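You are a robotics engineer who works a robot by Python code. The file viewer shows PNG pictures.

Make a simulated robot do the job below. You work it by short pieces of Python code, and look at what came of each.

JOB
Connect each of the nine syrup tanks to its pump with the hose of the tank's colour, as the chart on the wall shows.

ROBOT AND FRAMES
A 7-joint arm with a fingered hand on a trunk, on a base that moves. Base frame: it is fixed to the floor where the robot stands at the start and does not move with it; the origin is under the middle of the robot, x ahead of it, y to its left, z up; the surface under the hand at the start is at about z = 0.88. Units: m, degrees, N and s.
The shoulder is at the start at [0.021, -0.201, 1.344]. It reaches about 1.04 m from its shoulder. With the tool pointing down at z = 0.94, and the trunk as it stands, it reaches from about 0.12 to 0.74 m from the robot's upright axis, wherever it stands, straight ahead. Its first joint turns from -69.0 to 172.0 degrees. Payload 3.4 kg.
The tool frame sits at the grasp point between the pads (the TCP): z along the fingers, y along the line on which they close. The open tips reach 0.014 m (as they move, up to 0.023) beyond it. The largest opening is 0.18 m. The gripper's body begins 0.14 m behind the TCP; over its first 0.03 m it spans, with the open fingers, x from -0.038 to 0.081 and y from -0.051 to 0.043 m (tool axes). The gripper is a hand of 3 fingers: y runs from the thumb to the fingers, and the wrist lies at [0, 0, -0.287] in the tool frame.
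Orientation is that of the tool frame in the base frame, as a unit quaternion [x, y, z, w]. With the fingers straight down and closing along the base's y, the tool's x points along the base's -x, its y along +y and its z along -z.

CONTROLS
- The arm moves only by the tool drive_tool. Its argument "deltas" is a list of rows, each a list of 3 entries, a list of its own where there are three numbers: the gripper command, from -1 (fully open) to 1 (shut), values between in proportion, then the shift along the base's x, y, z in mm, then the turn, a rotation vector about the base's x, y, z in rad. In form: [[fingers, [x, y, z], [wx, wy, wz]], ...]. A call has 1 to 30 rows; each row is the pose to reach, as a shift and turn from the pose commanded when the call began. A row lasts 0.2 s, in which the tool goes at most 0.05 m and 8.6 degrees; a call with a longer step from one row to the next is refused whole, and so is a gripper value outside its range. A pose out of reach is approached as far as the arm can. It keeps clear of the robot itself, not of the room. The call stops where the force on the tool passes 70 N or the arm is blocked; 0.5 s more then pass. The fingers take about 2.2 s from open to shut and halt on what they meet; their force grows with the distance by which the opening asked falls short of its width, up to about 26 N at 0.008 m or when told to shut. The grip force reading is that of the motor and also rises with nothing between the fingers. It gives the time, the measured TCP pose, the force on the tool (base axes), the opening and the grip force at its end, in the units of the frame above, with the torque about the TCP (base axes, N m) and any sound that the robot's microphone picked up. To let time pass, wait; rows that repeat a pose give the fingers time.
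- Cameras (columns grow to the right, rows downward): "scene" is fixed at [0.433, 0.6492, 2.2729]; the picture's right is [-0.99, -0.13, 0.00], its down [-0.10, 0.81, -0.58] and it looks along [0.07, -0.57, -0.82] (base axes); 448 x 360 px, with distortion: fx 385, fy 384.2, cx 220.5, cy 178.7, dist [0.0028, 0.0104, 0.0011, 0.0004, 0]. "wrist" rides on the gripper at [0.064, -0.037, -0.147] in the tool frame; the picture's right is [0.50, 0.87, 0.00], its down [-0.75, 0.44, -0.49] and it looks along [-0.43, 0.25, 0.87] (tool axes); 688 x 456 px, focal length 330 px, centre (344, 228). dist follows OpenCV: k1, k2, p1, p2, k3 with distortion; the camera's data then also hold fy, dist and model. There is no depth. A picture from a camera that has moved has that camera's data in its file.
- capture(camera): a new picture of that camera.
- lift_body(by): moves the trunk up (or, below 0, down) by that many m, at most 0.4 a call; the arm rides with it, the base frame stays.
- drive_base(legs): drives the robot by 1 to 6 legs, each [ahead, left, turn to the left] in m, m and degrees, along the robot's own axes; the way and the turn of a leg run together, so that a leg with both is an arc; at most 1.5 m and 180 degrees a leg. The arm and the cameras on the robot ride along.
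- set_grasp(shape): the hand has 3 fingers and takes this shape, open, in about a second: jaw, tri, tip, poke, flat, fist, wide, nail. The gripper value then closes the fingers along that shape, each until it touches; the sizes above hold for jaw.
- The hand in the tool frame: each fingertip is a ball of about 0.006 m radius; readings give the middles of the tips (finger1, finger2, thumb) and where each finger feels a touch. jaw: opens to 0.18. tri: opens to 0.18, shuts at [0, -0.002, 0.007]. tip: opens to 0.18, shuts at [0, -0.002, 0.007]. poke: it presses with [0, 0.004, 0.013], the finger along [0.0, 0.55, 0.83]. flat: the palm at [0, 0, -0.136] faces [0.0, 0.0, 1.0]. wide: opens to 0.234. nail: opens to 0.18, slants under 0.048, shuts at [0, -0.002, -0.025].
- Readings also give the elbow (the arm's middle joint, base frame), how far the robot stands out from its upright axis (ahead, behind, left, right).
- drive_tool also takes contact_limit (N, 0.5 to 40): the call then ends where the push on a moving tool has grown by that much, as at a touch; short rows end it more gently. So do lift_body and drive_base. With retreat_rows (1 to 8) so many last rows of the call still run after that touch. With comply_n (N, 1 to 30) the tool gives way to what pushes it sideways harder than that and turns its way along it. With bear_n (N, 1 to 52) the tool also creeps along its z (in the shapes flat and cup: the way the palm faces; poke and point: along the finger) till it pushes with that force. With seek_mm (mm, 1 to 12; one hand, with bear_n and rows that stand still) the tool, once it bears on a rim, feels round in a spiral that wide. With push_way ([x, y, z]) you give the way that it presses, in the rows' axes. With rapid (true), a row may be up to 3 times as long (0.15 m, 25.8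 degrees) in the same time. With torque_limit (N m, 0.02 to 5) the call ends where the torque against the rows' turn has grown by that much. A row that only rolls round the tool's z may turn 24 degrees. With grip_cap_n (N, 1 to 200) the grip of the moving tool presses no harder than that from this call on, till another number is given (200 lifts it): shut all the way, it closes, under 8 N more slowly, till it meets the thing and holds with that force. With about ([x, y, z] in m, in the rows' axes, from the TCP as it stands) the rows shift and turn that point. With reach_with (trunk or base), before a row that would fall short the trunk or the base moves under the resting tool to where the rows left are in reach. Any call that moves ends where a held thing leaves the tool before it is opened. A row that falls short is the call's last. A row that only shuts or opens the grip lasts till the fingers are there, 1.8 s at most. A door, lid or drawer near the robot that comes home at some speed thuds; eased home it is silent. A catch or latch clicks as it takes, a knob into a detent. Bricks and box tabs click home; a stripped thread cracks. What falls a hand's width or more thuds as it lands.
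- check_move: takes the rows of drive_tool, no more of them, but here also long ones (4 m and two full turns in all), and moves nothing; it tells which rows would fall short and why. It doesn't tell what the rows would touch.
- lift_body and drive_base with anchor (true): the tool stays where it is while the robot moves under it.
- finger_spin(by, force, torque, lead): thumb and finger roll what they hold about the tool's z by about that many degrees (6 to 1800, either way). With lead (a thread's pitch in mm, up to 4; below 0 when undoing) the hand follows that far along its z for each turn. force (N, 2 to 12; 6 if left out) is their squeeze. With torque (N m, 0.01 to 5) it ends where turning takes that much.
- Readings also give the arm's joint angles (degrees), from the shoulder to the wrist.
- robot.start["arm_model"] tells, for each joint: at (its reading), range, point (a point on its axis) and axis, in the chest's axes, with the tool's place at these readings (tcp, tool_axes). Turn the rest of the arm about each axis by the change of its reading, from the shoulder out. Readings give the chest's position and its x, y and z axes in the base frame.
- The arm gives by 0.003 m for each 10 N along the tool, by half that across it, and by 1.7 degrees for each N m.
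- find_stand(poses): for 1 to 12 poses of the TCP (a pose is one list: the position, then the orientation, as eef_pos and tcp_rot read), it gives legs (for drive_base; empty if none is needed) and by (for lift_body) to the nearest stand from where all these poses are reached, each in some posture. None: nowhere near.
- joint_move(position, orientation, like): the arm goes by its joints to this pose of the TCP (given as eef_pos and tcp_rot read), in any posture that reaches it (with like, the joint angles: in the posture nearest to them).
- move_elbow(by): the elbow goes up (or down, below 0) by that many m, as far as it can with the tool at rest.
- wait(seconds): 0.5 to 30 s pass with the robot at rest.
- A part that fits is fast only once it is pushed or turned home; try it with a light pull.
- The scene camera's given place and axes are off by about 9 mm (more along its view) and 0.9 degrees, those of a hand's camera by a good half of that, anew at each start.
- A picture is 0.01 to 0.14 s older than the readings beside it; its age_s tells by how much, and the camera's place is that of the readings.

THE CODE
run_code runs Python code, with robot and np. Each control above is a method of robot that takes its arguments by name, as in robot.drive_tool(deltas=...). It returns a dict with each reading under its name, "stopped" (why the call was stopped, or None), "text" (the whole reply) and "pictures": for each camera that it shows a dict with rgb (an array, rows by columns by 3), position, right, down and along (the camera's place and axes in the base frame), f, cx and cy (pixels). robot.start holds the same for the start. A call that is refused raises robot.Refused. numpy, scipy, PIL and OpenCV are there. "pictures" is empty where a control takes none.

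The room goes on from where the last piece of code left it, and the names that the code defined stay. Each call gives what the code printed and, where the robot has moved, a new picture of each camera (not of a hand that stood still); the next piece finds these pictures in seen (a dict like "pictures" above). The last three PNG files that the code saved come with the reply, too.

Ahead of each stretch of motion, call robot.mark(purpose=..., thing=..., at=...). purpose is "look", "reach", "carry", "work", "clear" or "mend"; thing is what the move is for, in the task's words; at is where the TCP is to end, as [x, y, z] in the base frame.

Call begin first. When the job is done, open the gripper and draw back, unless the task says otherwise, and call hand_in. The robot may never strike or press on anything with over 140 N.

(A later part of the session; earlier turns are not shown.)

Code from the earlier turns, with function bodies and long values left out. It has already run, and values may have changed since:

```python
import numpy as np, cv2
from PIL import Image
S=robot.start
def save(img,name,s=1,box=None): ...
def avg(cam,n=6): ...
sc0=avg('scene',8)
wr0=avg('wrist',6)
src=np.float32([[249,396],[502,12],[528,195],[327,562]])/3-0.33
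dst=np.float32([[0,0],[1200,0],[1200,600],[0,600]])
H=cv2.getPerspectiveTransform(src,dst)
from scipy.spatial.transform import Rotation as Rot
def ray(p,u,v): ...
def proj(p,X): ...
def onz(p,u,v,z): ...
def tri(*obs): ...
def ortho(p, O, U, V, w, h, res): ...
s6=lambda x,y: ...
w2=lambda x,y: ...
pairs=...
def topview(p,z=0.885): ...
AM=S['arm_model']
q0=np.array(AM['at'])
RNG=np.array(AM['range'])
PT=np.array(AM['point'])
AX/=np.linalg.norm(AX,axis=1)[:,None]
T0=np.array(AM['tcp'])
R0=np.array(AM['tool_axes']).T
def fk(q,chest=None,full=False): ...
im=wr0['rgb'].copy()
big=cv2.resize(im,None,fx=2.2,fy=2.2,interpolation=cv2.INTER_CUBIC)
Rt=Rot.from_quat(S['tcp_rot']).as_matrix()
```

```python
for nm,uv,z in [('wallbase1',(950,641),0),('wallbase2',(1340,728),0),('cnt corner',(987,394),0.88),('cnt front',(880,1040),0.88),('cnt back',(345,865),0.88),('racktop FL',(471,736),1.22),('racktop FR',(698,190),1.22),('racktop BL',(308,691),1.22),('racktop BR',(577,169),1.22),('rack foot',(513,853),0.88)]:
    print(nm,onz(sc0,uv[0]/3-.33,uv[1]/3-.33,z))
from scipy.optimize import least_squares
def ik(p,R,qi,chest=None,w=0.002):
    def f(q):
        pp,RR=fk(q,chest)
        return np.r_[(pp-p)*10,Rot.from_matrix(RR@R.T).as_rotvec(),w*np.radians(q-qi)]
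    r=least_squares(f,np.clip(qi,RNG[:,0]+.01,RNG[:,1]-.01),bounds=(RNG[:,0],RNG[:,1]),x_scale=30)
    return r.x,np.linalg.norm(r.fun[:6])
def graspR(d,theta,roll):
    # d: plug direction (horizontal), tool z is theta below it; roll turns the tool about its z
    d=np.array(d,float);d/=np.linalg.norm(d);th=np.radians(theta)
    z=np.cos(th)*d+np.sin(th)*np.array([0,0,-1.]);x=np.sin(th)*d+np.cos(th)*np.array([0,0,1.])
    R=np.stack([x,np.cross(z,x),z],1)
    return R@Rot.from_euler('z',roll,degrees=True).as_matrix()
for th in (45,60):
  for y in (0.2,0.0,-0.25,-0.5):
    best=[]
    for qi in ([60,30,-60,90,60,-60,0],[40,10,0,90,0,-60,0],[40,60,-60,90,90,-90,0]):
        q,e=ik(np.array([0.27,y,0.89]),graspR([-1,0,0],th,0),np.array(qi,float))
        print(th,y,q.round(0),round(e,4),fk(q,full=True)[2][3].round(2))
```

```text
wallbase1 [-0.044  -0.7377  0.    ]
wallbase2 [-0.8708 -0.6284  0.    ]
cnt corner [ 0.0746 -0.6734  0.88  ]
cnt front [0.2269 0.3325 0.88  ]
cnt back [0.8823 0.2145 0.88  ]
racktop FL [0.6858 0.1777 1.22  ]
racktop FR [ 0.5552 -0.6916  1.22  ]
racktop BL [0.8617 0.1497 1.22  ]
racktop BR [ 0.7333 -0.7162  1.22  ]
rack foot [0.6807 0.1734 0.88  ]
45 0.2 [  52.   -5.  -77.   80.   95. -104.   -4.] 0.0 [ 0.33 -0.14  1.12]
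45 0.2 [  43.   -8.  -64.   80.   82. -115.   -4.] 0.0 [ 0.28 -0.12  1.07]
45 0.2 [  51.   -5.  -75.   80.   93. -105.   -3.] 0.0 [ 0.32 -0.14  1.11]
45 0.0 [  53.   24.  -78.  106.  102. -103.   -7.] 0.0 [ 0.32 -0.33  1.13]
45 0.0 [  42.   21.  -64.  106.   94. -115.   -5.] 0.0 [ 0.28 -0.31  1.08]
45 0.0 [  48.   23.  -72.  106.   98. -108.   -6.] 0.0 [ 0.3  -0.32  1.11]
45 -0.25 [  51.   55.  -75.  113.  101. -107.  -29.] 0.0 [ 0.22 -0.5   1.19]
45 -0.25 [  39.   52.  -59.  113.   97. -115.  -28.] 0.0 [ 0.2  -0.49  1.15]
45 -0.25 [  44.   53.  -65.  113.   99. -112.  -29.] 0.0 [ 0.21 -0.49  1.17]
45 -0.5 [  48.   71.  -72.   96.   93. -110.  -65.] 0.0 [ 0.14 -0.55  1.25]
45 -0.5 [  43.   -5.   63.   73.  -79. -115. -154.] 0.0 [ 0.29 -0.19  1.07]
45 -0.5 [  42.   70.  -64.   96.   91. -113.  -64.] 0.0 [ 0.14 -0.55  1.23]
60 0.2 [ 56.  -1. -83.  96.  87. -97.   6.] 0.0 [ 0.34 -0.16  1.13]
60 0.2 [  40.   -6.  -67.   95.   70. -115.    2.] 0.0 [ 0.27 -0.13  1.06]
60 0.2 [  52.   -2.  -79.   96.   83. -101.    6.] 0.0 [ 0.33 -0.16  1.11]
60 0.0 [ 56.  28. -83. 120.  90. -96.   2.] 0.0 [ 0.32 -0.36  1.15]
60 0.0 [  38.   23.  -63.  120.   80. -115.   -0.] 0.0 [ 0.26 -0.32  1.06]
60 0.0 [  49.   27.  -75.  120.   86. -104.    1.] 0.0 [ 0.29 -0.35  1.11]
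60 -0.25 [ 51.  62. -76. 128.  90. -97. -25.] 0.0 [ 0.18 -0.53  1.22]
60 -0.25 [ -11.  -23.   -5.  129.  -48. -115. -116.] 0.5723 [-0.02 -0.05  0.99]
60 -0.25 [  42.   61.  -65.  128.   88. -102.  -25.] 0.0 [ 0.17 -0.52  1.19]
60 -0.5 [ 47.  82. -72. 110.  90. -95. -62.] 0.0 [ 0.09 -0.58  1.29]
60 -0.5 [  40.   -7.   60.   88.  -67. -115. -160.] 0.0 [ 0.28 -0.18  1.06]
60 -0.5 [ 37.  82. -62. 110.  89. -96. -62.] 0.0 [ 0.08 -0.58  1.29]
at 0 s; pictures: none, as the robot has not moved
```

```python
from scipy.spatial.transform import Slerp
from scipy.interpolate import PchipInterpolator
LOG=[];ST={'r':S,'g':-1.0}
def pose(r=None):
    r=r or ST['r'];return np.array(r['eef_pos']),Rot.from_quat(r['tcp_rot']).as_matrix()
def brief(r):
    keys=['time','stopped','eef_pos','ft_force','moment','gripper_width','grip_force','fingertips','joint angles','elbow']
    print({k:r[k] for k in keys if k in r})
    ex=[l for l in r['text'].split('\n') if l.split(':')[0] not in keys+['tcp_rot','shape','trunk travel left (down, up)','robot x, y, heading','stands out','chest position','chest axes']]
    if ex: print('   ',ex)
def keep(r):
    ST['r']=r;LOG.append(r);return r
def rows_for(wps,vmax=0.04,wmax=8.0,ease=True,start=None):
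    # wps: list of (pos,R,grip); smooth path through them
    p0,Rr=start or pose()
    P=[p0]+[np.array(w[0],float) for w in wps];Rs=[Rr]+[w[1] for w in wps];G=[ST['g']]+[w[2] for w in wps]
    seg=[max(np.linalg.norm(P[i+1]-P[i])/vmax,np.degrees(Rot.from_matrix(Rs[i+1]@Rs[i].T).magnitude())/wmax,0.3) for i in range(len(wps))]
    t=np.r_[0,np.cumsum(seg)]
    fp=PchipInterpolator(t,np.array(P));sl=Slerp(t,Rot.from_matrix(np.array(Rs)))
    tt=np.linspace(0,t[-1],600);pp=fp(tt);rr=sl(tt)
    ds=np.maximum(np.linalg.norm(np.diff(pp,axis=0),axis=1)/vmax,np.degrees((rr[1:]*rr[:-1].inv()).magnitude())/wmax)+1e-9
    s=np.r_[0,np.cumsum(ds)]
    n=max(1,int(np.ceil(s[-1]+(1.0 if ease and s[-1]>1.5 else 0))))
    w=np.ones(n)
    if ease and n>2: w[0]=w[-1]=0.5
    u=np.interp(np.cumsum(w)/w.sum()*s[-1],s,tt)
    return [[float(np.clip(np.interp(x,t,G),-1,1)),((fp(x)-p0)*1000).tolist(),Rot.from_matrix(sl(min(x,t[-1])).as_matrix()@Rr.T).as_rotvec().tolist()] for x in u]
def go(wps,vmax=0.04,wmax=8.0,hold=0,quiet=False,ease=True,**kw):
    rows=rows_for(wps,vmax,wmax,ease);rows+= [rows[-1]]*hold
    while rows:
        part,rows=rows[:30],rows[30:]
        r=keep(robot.drive_tool(deltas=part,**kw))
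        if r['stopped']: break
        b=np.array(part[-1][1]);Rb=Rot.from_rotvec(part[-1][2])
        rows=[[g,(np.array(d)-b).tolist(),(Rot.from_rotvec(w)*Rb.inv()).as_rotvec().tolist()] for g,d,w in rows]
    ST['g']=wps[-1][2]
    if not quiet: brief(r)
    return r
def Rz(a): return Rot.from_euler('z',a,degrees=True).as_matrix()
def handR(yaw,theta):
    # thumb ahead/on top; yaw: heading of the plug (deg), theta: tool z below the horizontal
    return graspR([np.cos(np.radians(yaw)),np.sin(np.radians(yaw)),0],theta,90)
print(handR(180,50).round(2),handR(90,90).round(2),handR(270,90).round(2))
```

```text
[[-0.    0.77 -0.64]
 [ 1.    0.    0.  ]
 [ 0.   -0.64 -0.77]] [[ 1.  0.  0.]
 [ 0. -1.  0.]
 [ 0. -0. -1.]] [[-1. -0. -0.]
 [-0.  1. -0.]
 [ 0. -0. -1.]]
at 0 s; pictures: none, as the robot has not moved
```

```python
robot.mark(purpose='reach',thing='cherry hose, first plug',at=[0.31,0.003,0.89])
r1=go([([0.39,-0.04,1.19],handR(238,85),0.1)])
r2=go([([0.345,-0.005,1.03],handR(210,72),0.6)])
save(r1['pictures']['wrist']['rgb'],'a.png',2);save(r2['pictures']['wrist']['rgb'],'b.png',2);save(r2['pictures']['scene']['rgb'],'c.png',5,(150,60,400,330))
```

```text
{'time': 1.8, 'stopped': None, 'eef_pos': [0.3894, -0.0416, 1.191], 'ft_force': [-0.4, 0.5, -0.4], 'moment': [0.04, 0.02, -0.03], 'gripper_width': 0.0727, 'grip_force': 0.0, 'fingertips': [[0.0359, 0.0208, 0.0073], [-0.0355, 0.0203, 0.0073], [-0.0013, -0.0427, 0.007]], 'joint angles': [112.6, 31.9, -88.6, 127.7, 115.9, -93.1, 37.5], 'elbow': [0.3393, -0.3785, 1.4747]}
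    ["joints allow a turn about the tool's z of: [180.0, -210.0]"]
{'time': 4.4, 'stopped': None, 'eef_pos': [0.3447, -0.0013, 1.0286], 'ft_force': [0.1, -0.5, 0.6], 'moment': [0.01, 0.02, 0.01], 'gripper_width': 0.0354, 'grip_force': 0.1, 'fingertips': [[0.0205, 0.0119, 0.0071], [-0.0206, 0.0124, 0.0072], [0.0001, -0.0241, 0.0072]], 'joint angles': [99.7, 20.7, -102.9, 122.7, 109.4, -84.0, 68.1], 'elbow': [0.3923, -0.3073, 1.4015]}
    ["joints allow a turn about the tool's z of: [140.0, -240.0]"]
Traceback (most recent call last):
  File "code7", line 5, in <module>
    save(r1['pictures']['wrist']['rgb'],'a.png',2);save(r2['pictures']['wrist']['rgb'],'b.png',2);save(r2['pictures']['scene']['rgb'],'c.png',5,(150,60,400,330))
         ~~~~~~~~~~~~~~^^^^^^^^^
KeyError: 'wrist'
at 4 s; pictures: scene, wrist
```

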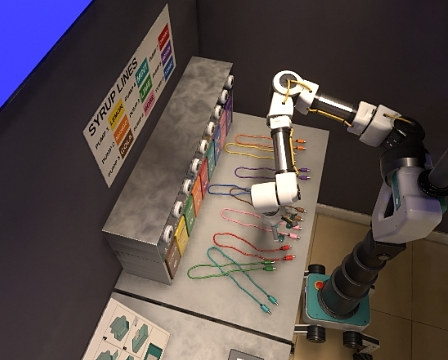

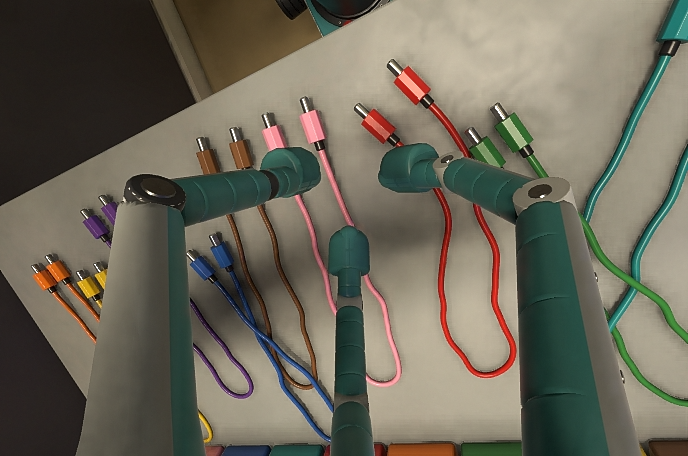

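```python
PICS=[]
def shot(cam='wrist',n=2):
    rs=[robot.capture(camera=cam) for i in range(n)]
    p=dict(rs[-1]['pictures'][cam]);p['rgb']=np.mean([q['pictures'][cam]['rgb'].astype(float) for q in rs],0).round().astype(np.uint8)
    r=rs[-1] if 'eef_pos' in rs[-1] else ST['r']
    p['pos'],p['R']=pose(r);p['tips']=np.array(r['fingertips']);p['cam']=cam;p['r']={k:v for k,v in r.items() if k!='pictures'}
    if 'eef_pos' in rs[-1]: ST['r']=p['r']
    PICS.append(p);return p
wr0['pos'],wr0['R']=pose(S);wr0['tips']=np.array(S['fingertips'])
wr1=shot(n=4);sc1=shot('scene',6)
print(wr1['r']['text']);print(wr1['R'].T@(wr1['position']-wr1['pos']),wr1['R'].T@wr1['right'],wr1['R'].T@wr1['along'])
print(wr0['R'].T@(wr0['position']-wr0['pos']),wr0['R'].T@wr0['right'],wr0['R'].T@wr0['along'])
save(wr1['rgb'],'a.png',2.2)
s=5;big=cv2.resize(wr1['rgb'][40:300,240:540],None,fx=s,fy=s,interpolation=cv2.INTER_CUBIC)
for f in wr1['tips']:
    X=wr1['pos']+wr1['R']@f;uv=proj(wr1,X)[0]-[240,40];d=(X-wr1['position'])@wr1['along']
    cv2.circle(big,tuple(((uv+.5)*s).astype(int)),int(0.006*330/d*s),(255,255,0),1)
Image.fromarray(big).save('b.png')
save(sc1['rgb'],'c.png',10,(220,150,330,280))
```

```text
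time: 4.4
eef_pos: [0.3447, -0.0013, 1.0286]
tcp_rot: [0.494, 0.855, -0.137, -0.077]
ft_force: [0.1, -0.5, 0.6]
moment: [0.01, 0.02, 0.01]
gripper_width: 0.0354
grip_force: 0.1
shape: jaw
fingertips: [[0.0205, 0.0119, 0.0071], [-0.0206, 0.0124, 0.0072], [0.0001, -0.0241, 0.0072]]
joint angles: [99.7, 20.7, -102.9, 122.7, 109.4, -84.0, 68.1]
elbow: [0.3923, -0.3073, 1.4015]
joints allow a turn about the tool's z of: [140.0, -240.0]
trunk travel left (down, up): [-0.45, 0.092]
robot x, y, heading: [-0.0003, -0.0017, 0.1]
stands out: [0.472, 0.256, 0.237, 0.38]
chest position: [0.006, -0.0049, 1.3448]
chest axes: [[1.0, 0.0001, -0.0074], [0.0, 1.0, 0.0025], [0.0074, -0.0025, 1.0]]
[ 0.0629 -0.0364 -0.1469] [0.4988 0.8667 0.0013] [-0.4257  0.2436  0.8714]
[ 0.0631 -0.0366 -0.1478] [ 0.5021  0.8648 -0.0001] [-0.4248  0.2467  0.8709]
at 4 s; pictures: a.png, b.png, c.png
```

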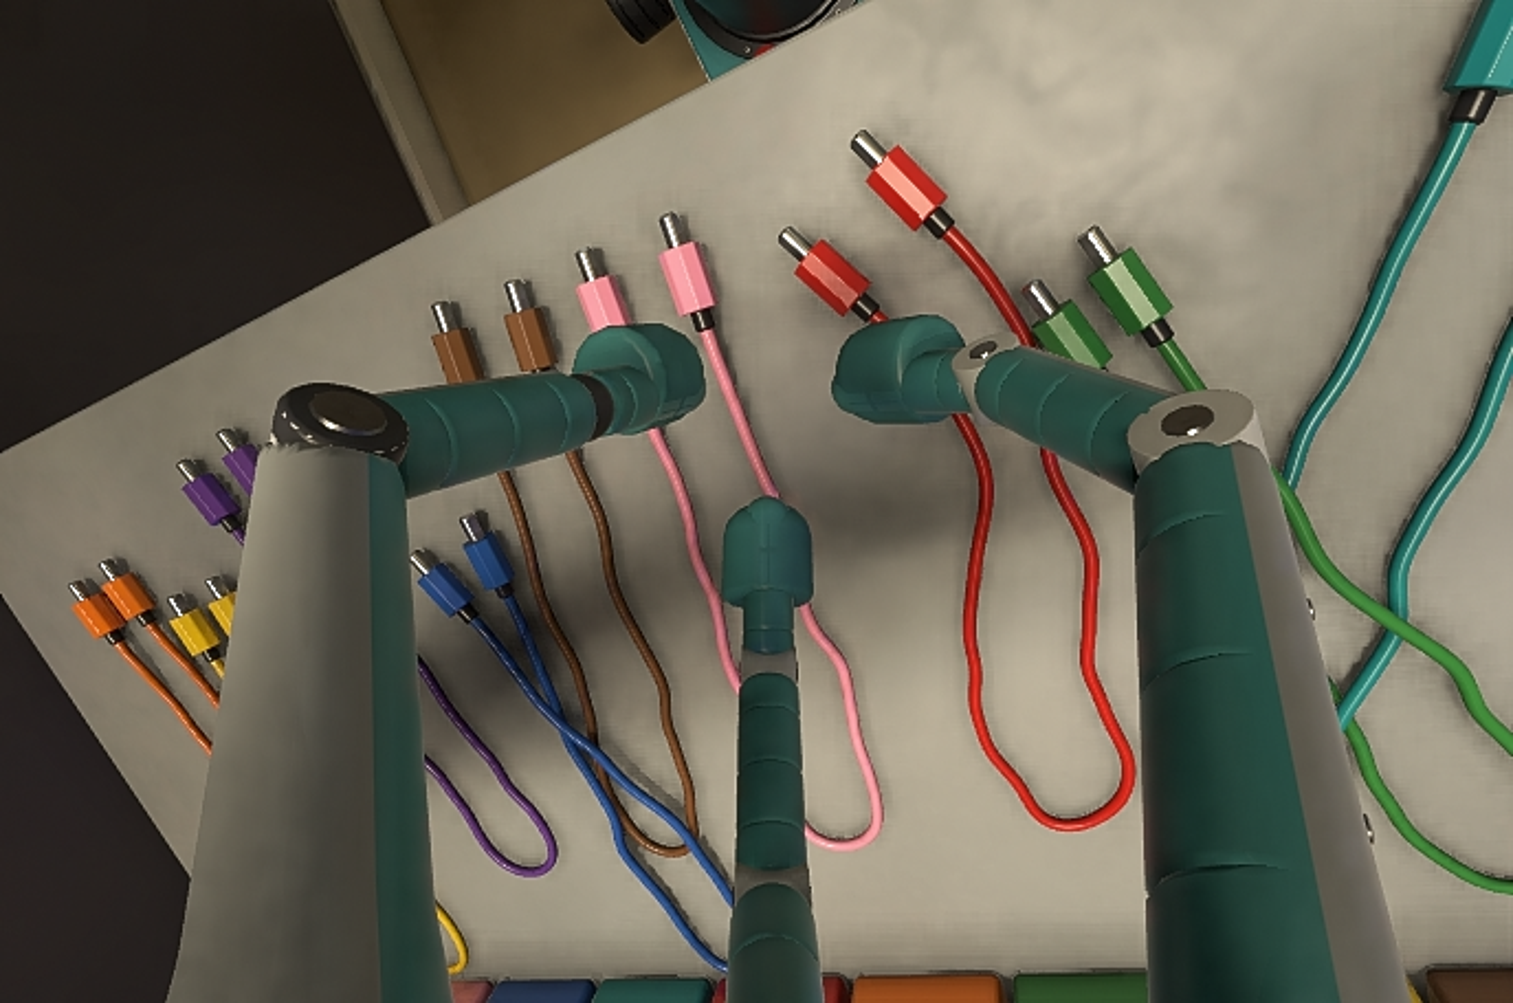

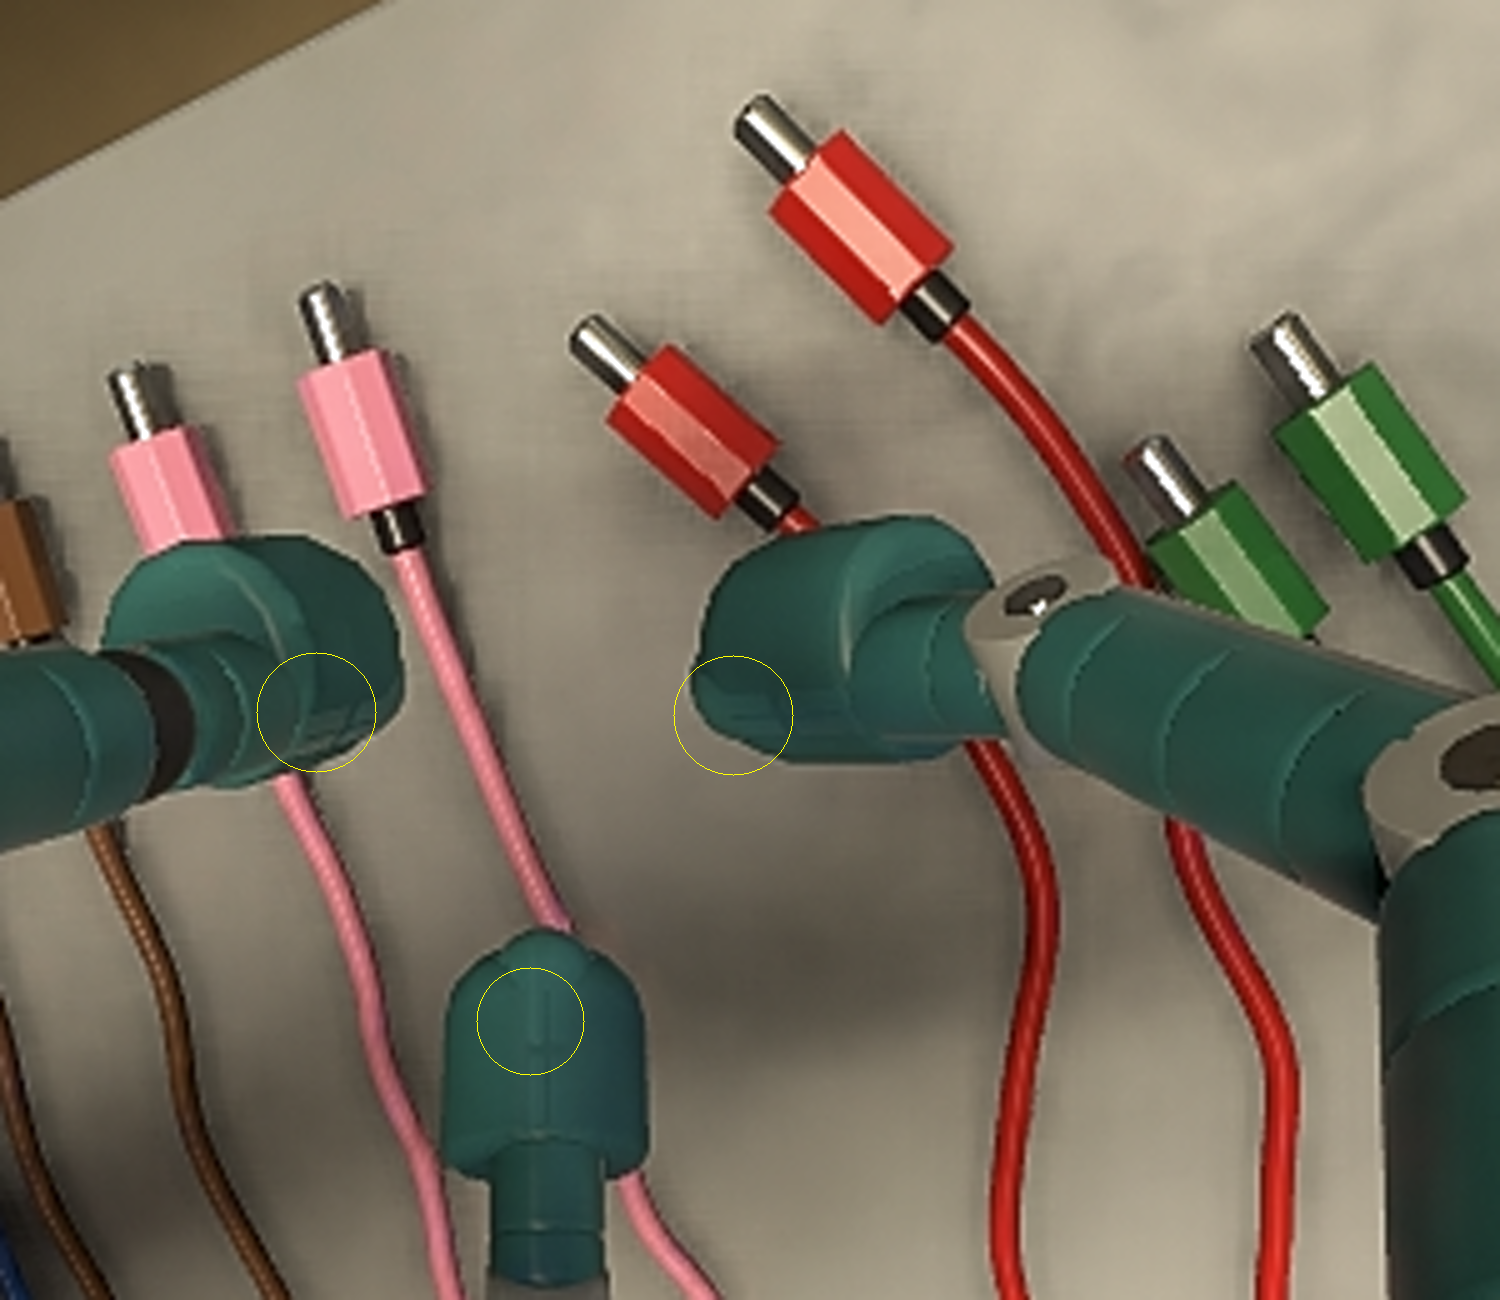

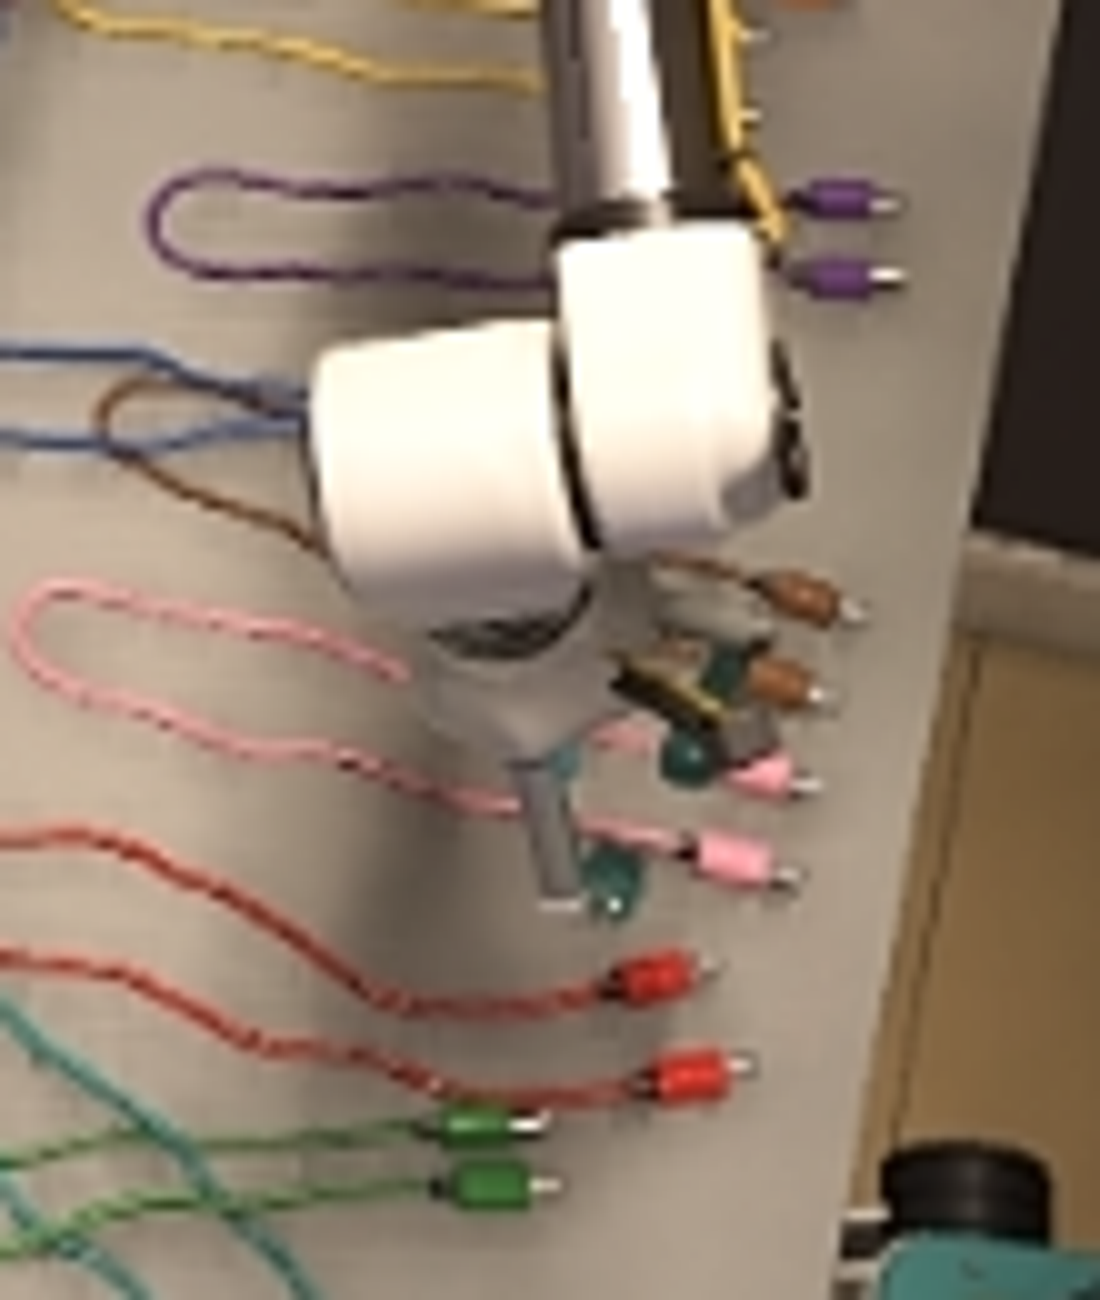

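```python
from scipy.spatial import ConvexHull
from scipy.ndimage import map_coordinates
CAL=np.zeros(6)  # camera-frame shift (m) and turn (rad)
def cal(p,c=None):
    c=CAL if c is None else c
    if 'dist' in p and p.get('cam','scene')=='scene': return p
    M=np.stack([p['right'],p['down'],p['along']],1);q=dict(p)
    q['position']=p['position']+M@c[:3];M2=M@Rot.from_rotvec(c[3:]).as_matrix()
    q['right'],q['down'],q['along']=M2.T;return q
wr0['cam']='wrist'
DIM={'L':0.026,'W':0.016}
def plug_pts(c,d,L,W,roll=0.,up=(0,0,1.)):
    d=np.array(d,float);d/=np.linalg.norm(d);s=np.cross(up,d);s/=np.linalg.norm(s);u=np.cross(d,s)
    a=np.radians(22.5+45*np.arange(8))+roll;rr=W/2/np.cos(np.radians(22.5))
    ring=rr*(np.outer(np.cos(a),s)+np.outer(np.sin(a),u))
    return np.vstack([c+d*L/2+ring,c-d*L/2+ring])
def hsvmask(rgb,col):
    h=cv2.cvtColor(rgb,cv2.COLOR_RGB2HSV).astype(int);H,Sx,V=h[...,0],h[...,1],h[...,2]
    return {'red':((H<7)|(H>176))&(Sx>85)&(V>60)&~((H>165)&(H<177)),
     'pink':(H>160)&(H<179)&(Sx>45)&(V>110),'green':(H>38)&(H<72)&(Sx>55)&(V>30),'teal':(H>76)&(H<97)&(Sx>80)&(V>40),
     'blue':(H>100)&(H<118)&(Sx>110)&(V>35),'purple':(H>125)&(H<155)&(Sx>80)&(V>30),'yellow':(H>19)&(H<32)&(Sx>150)&(V>100),
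     'orange':(H>6)&(H<17)&(Sx>170)&(V>130),'brown':(H>6)&(H<17)&(Sx>105)&(V>40)&(V<190)}[col]
# manual landmarks: pin tip centres and hose exits
w5=lambda x,y:((x+.5)/5-.5+240,(y+.5)/5-.5+40);w8=lambda x,y:((x+.5)/8-.5+390,(y+.5)/8-.5+10)
M={'redA_tip':(w8(305,122),w5(581,323)),'redB_tip':(w8(516,160),w5(748,105)),'redA_end':(w8(245,390),w5(784,513)),'redB_end':(w8(432,424),w5(954,327)),
'redA_c':(w8(274,277),w5(694,432)),'redB_c':(w8(469,308),w5(861,227)),'grB_c':(w8(464,759),w5(1371,464)),'grB_tip':(w8(517,633),w5(1272,323)),'grA_tip':(w8(410,609),w5(1142,443)),'grB_end':(w8(420,852),w5(1443,577))}
for k,(a,b) in M.items(): print(k,*tri((wr0,*a),(wr1,*b)))
```

```text
redA_tip [ 0.2848 -0.0056  0.8773] [0.0005, 0.0005]
redB_tip [0.269  0.0353 0.879 ] [0.0006, 0.0006]
redA_end [0.3304 0.0123 0.8805] [0.0006, 0.0006]
redB_end [0.3161 0.0501 0.8822] [0.0008, 0.0008]
redA_c [0.3108 0.0047 0.8821] [0.0006, 0.0006]
redB_c [0.2949 0.0434 0.8808] [0.0007, 0.0007]
grB_c [0.3654 0.0972 0.8864] [0.0006, 0.0006]
grB_tip [0.3391 0.0926 0.8809] [0.0008, 0.0008]
grA_tip [0.3469 0.0689 0.8818] [0.0007, 0.0007]
grB_end [0.3859 0.1002 0.8895] [0.0005, 0.0005]
at 4 s; pictures: none, as the robot has not moved
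```

```python
r=go([([0.322,0.008,0.935],handR(201,55),0.6)])
wr2=shot(n=4);sc2=shot('scene',6)
save(wr2['rgb'],'a.png',2.2);save(sc2['rgb'],'c.png',8,(190,150,330,290))
```

```text
{'time': 5.7, 'stopped': None, 'eef_pos': [0.3218, 0.008, 0.9361], 'ft_force': [0.7, -0.3, 0.6], 'moment': [0.01, -0.01, 0.03], 'gripper_width': 0.0354, 'grip_force': 0.1, 'fingertips': [[0.0205, 0.0119, 0.0071], [-0.0206, 0.0124, 0.0072], [0.0001, -0.0241, 0.0072]], 'joint angles': [88.3, 13.6, -108.3, 105.3, 116.0, -85.5, 65.9], 'elbow': [0.4032, -0.2616, 1.3188]}
    ["joints allow a turn about the tool's z of: [140.0, -240.0]"]
at 6 s; pictures: scene, wrist, a.png, c.png
```

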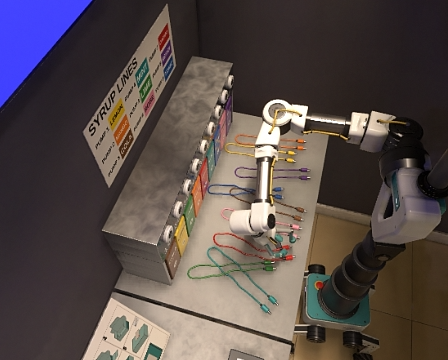

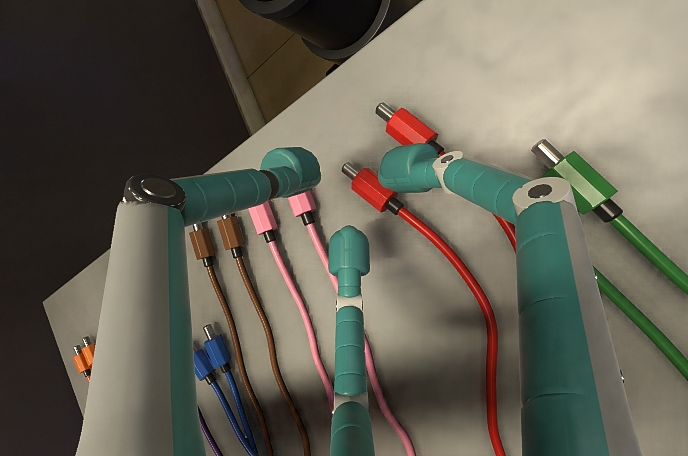

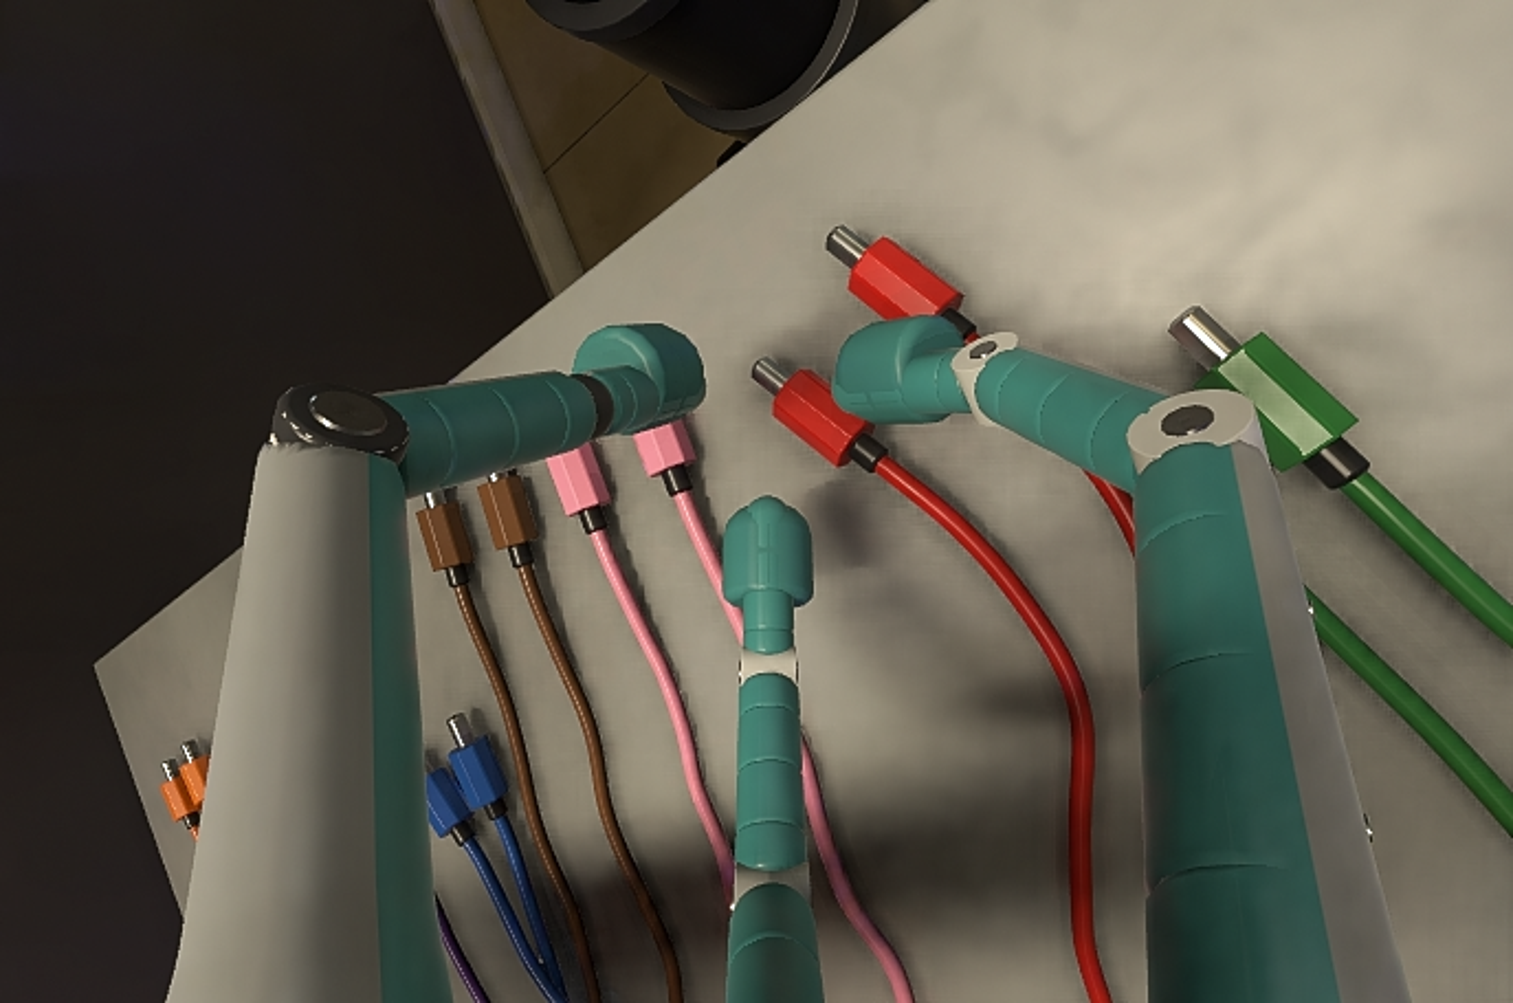

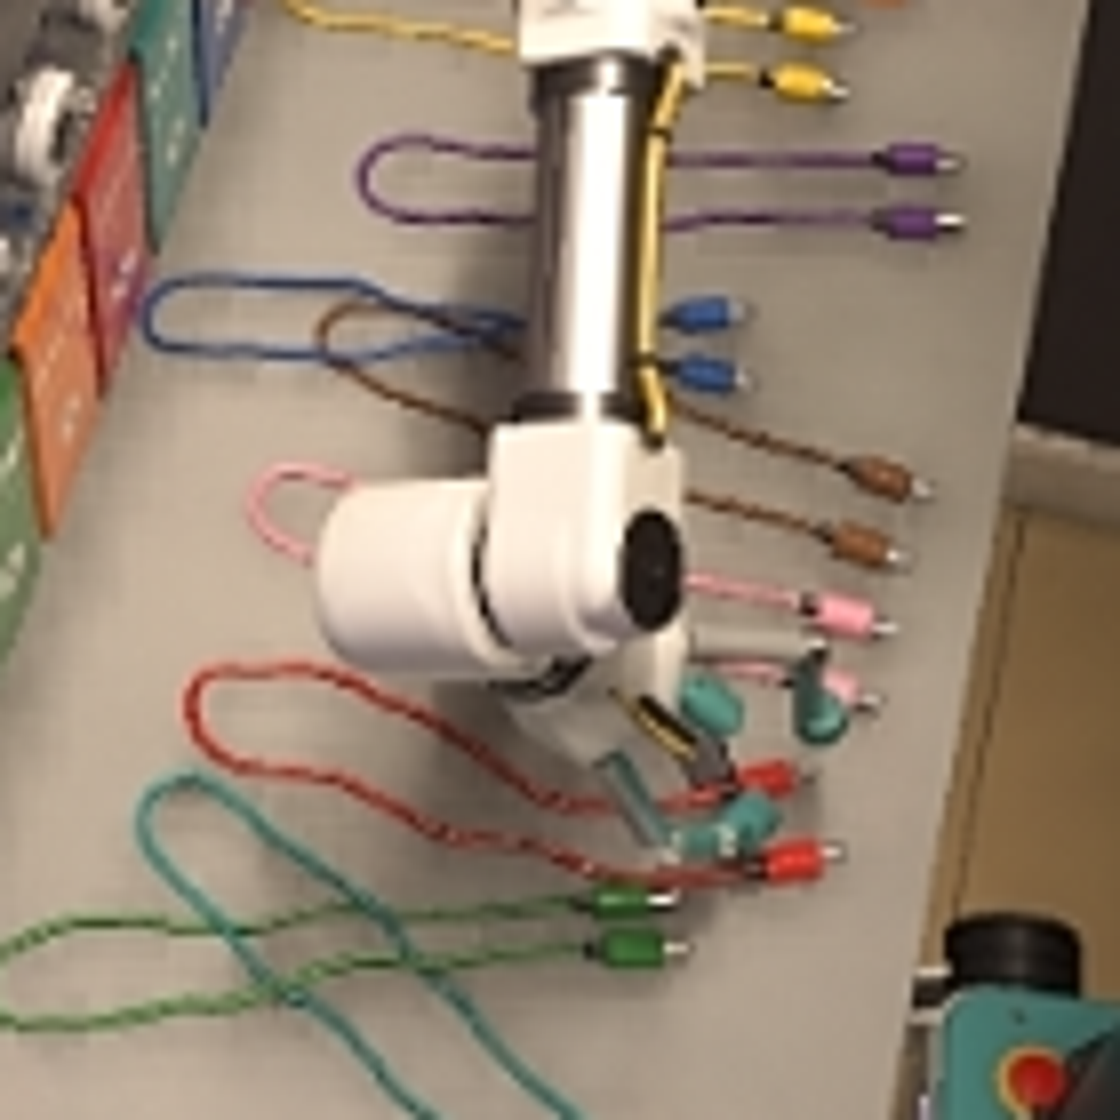

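```python
save(wr2['rgb'],'a.png',8,(320,90,470,230))
save(wr2['rgb'],'b.png',8,(510,120,660,260))
# finger link geometry: rays onto the finger planes
def toolray(p,u,v):
    o,d=ray(cal(p),u,v);return p['R'].T@(o-p['pos']),p['R'].T@d
def onplane(o,d,n,c): n=np.array(n);return o+d*(c-o@n)/(d@n)
for nm,uv,off in [('thumb knuckle',(345,408),0.008),('thumb dist joint',(595,400),0.006),('cap top back',(578,375),0.003),('cap inner bottom',(704,392),0.002)]:
    print(nm,onplane(*toolray(wr2,*w2(*uv)),[1,0,0],off))
n1=np.array([0.5,-0.866,0])
for nm,uv,off in [('f1 knuckle',(1188,420),0.008),('f1 dist joint',(985,349),0.006)]:
    X=onplane(*toolray(wr2,*w2(*uv)),n1,off);print(nm,X,X@[.866,.5,0])
save(wr2['rgb'],'c.png',8,(250,130,460,320))
```

```text
thumb knuckle [ 0.008  -0.0651 -0.0633]
thumb dist joint [ 0.006  -0.0393 -0.023 ]
cap top back [ 0.003  -0.0445 -0.0096]
cap inner bottom [ 0.002  -0.0178  0.0187]
f1 knuckle [ 0.0591  0.0249 -0.0646] 0.06362839879320739
f1 dist joint [ 0.0478  0.0207 -0.012 ] 0.05176228338114423
at 6 s; pictures: a.png, b.png, c.png
```

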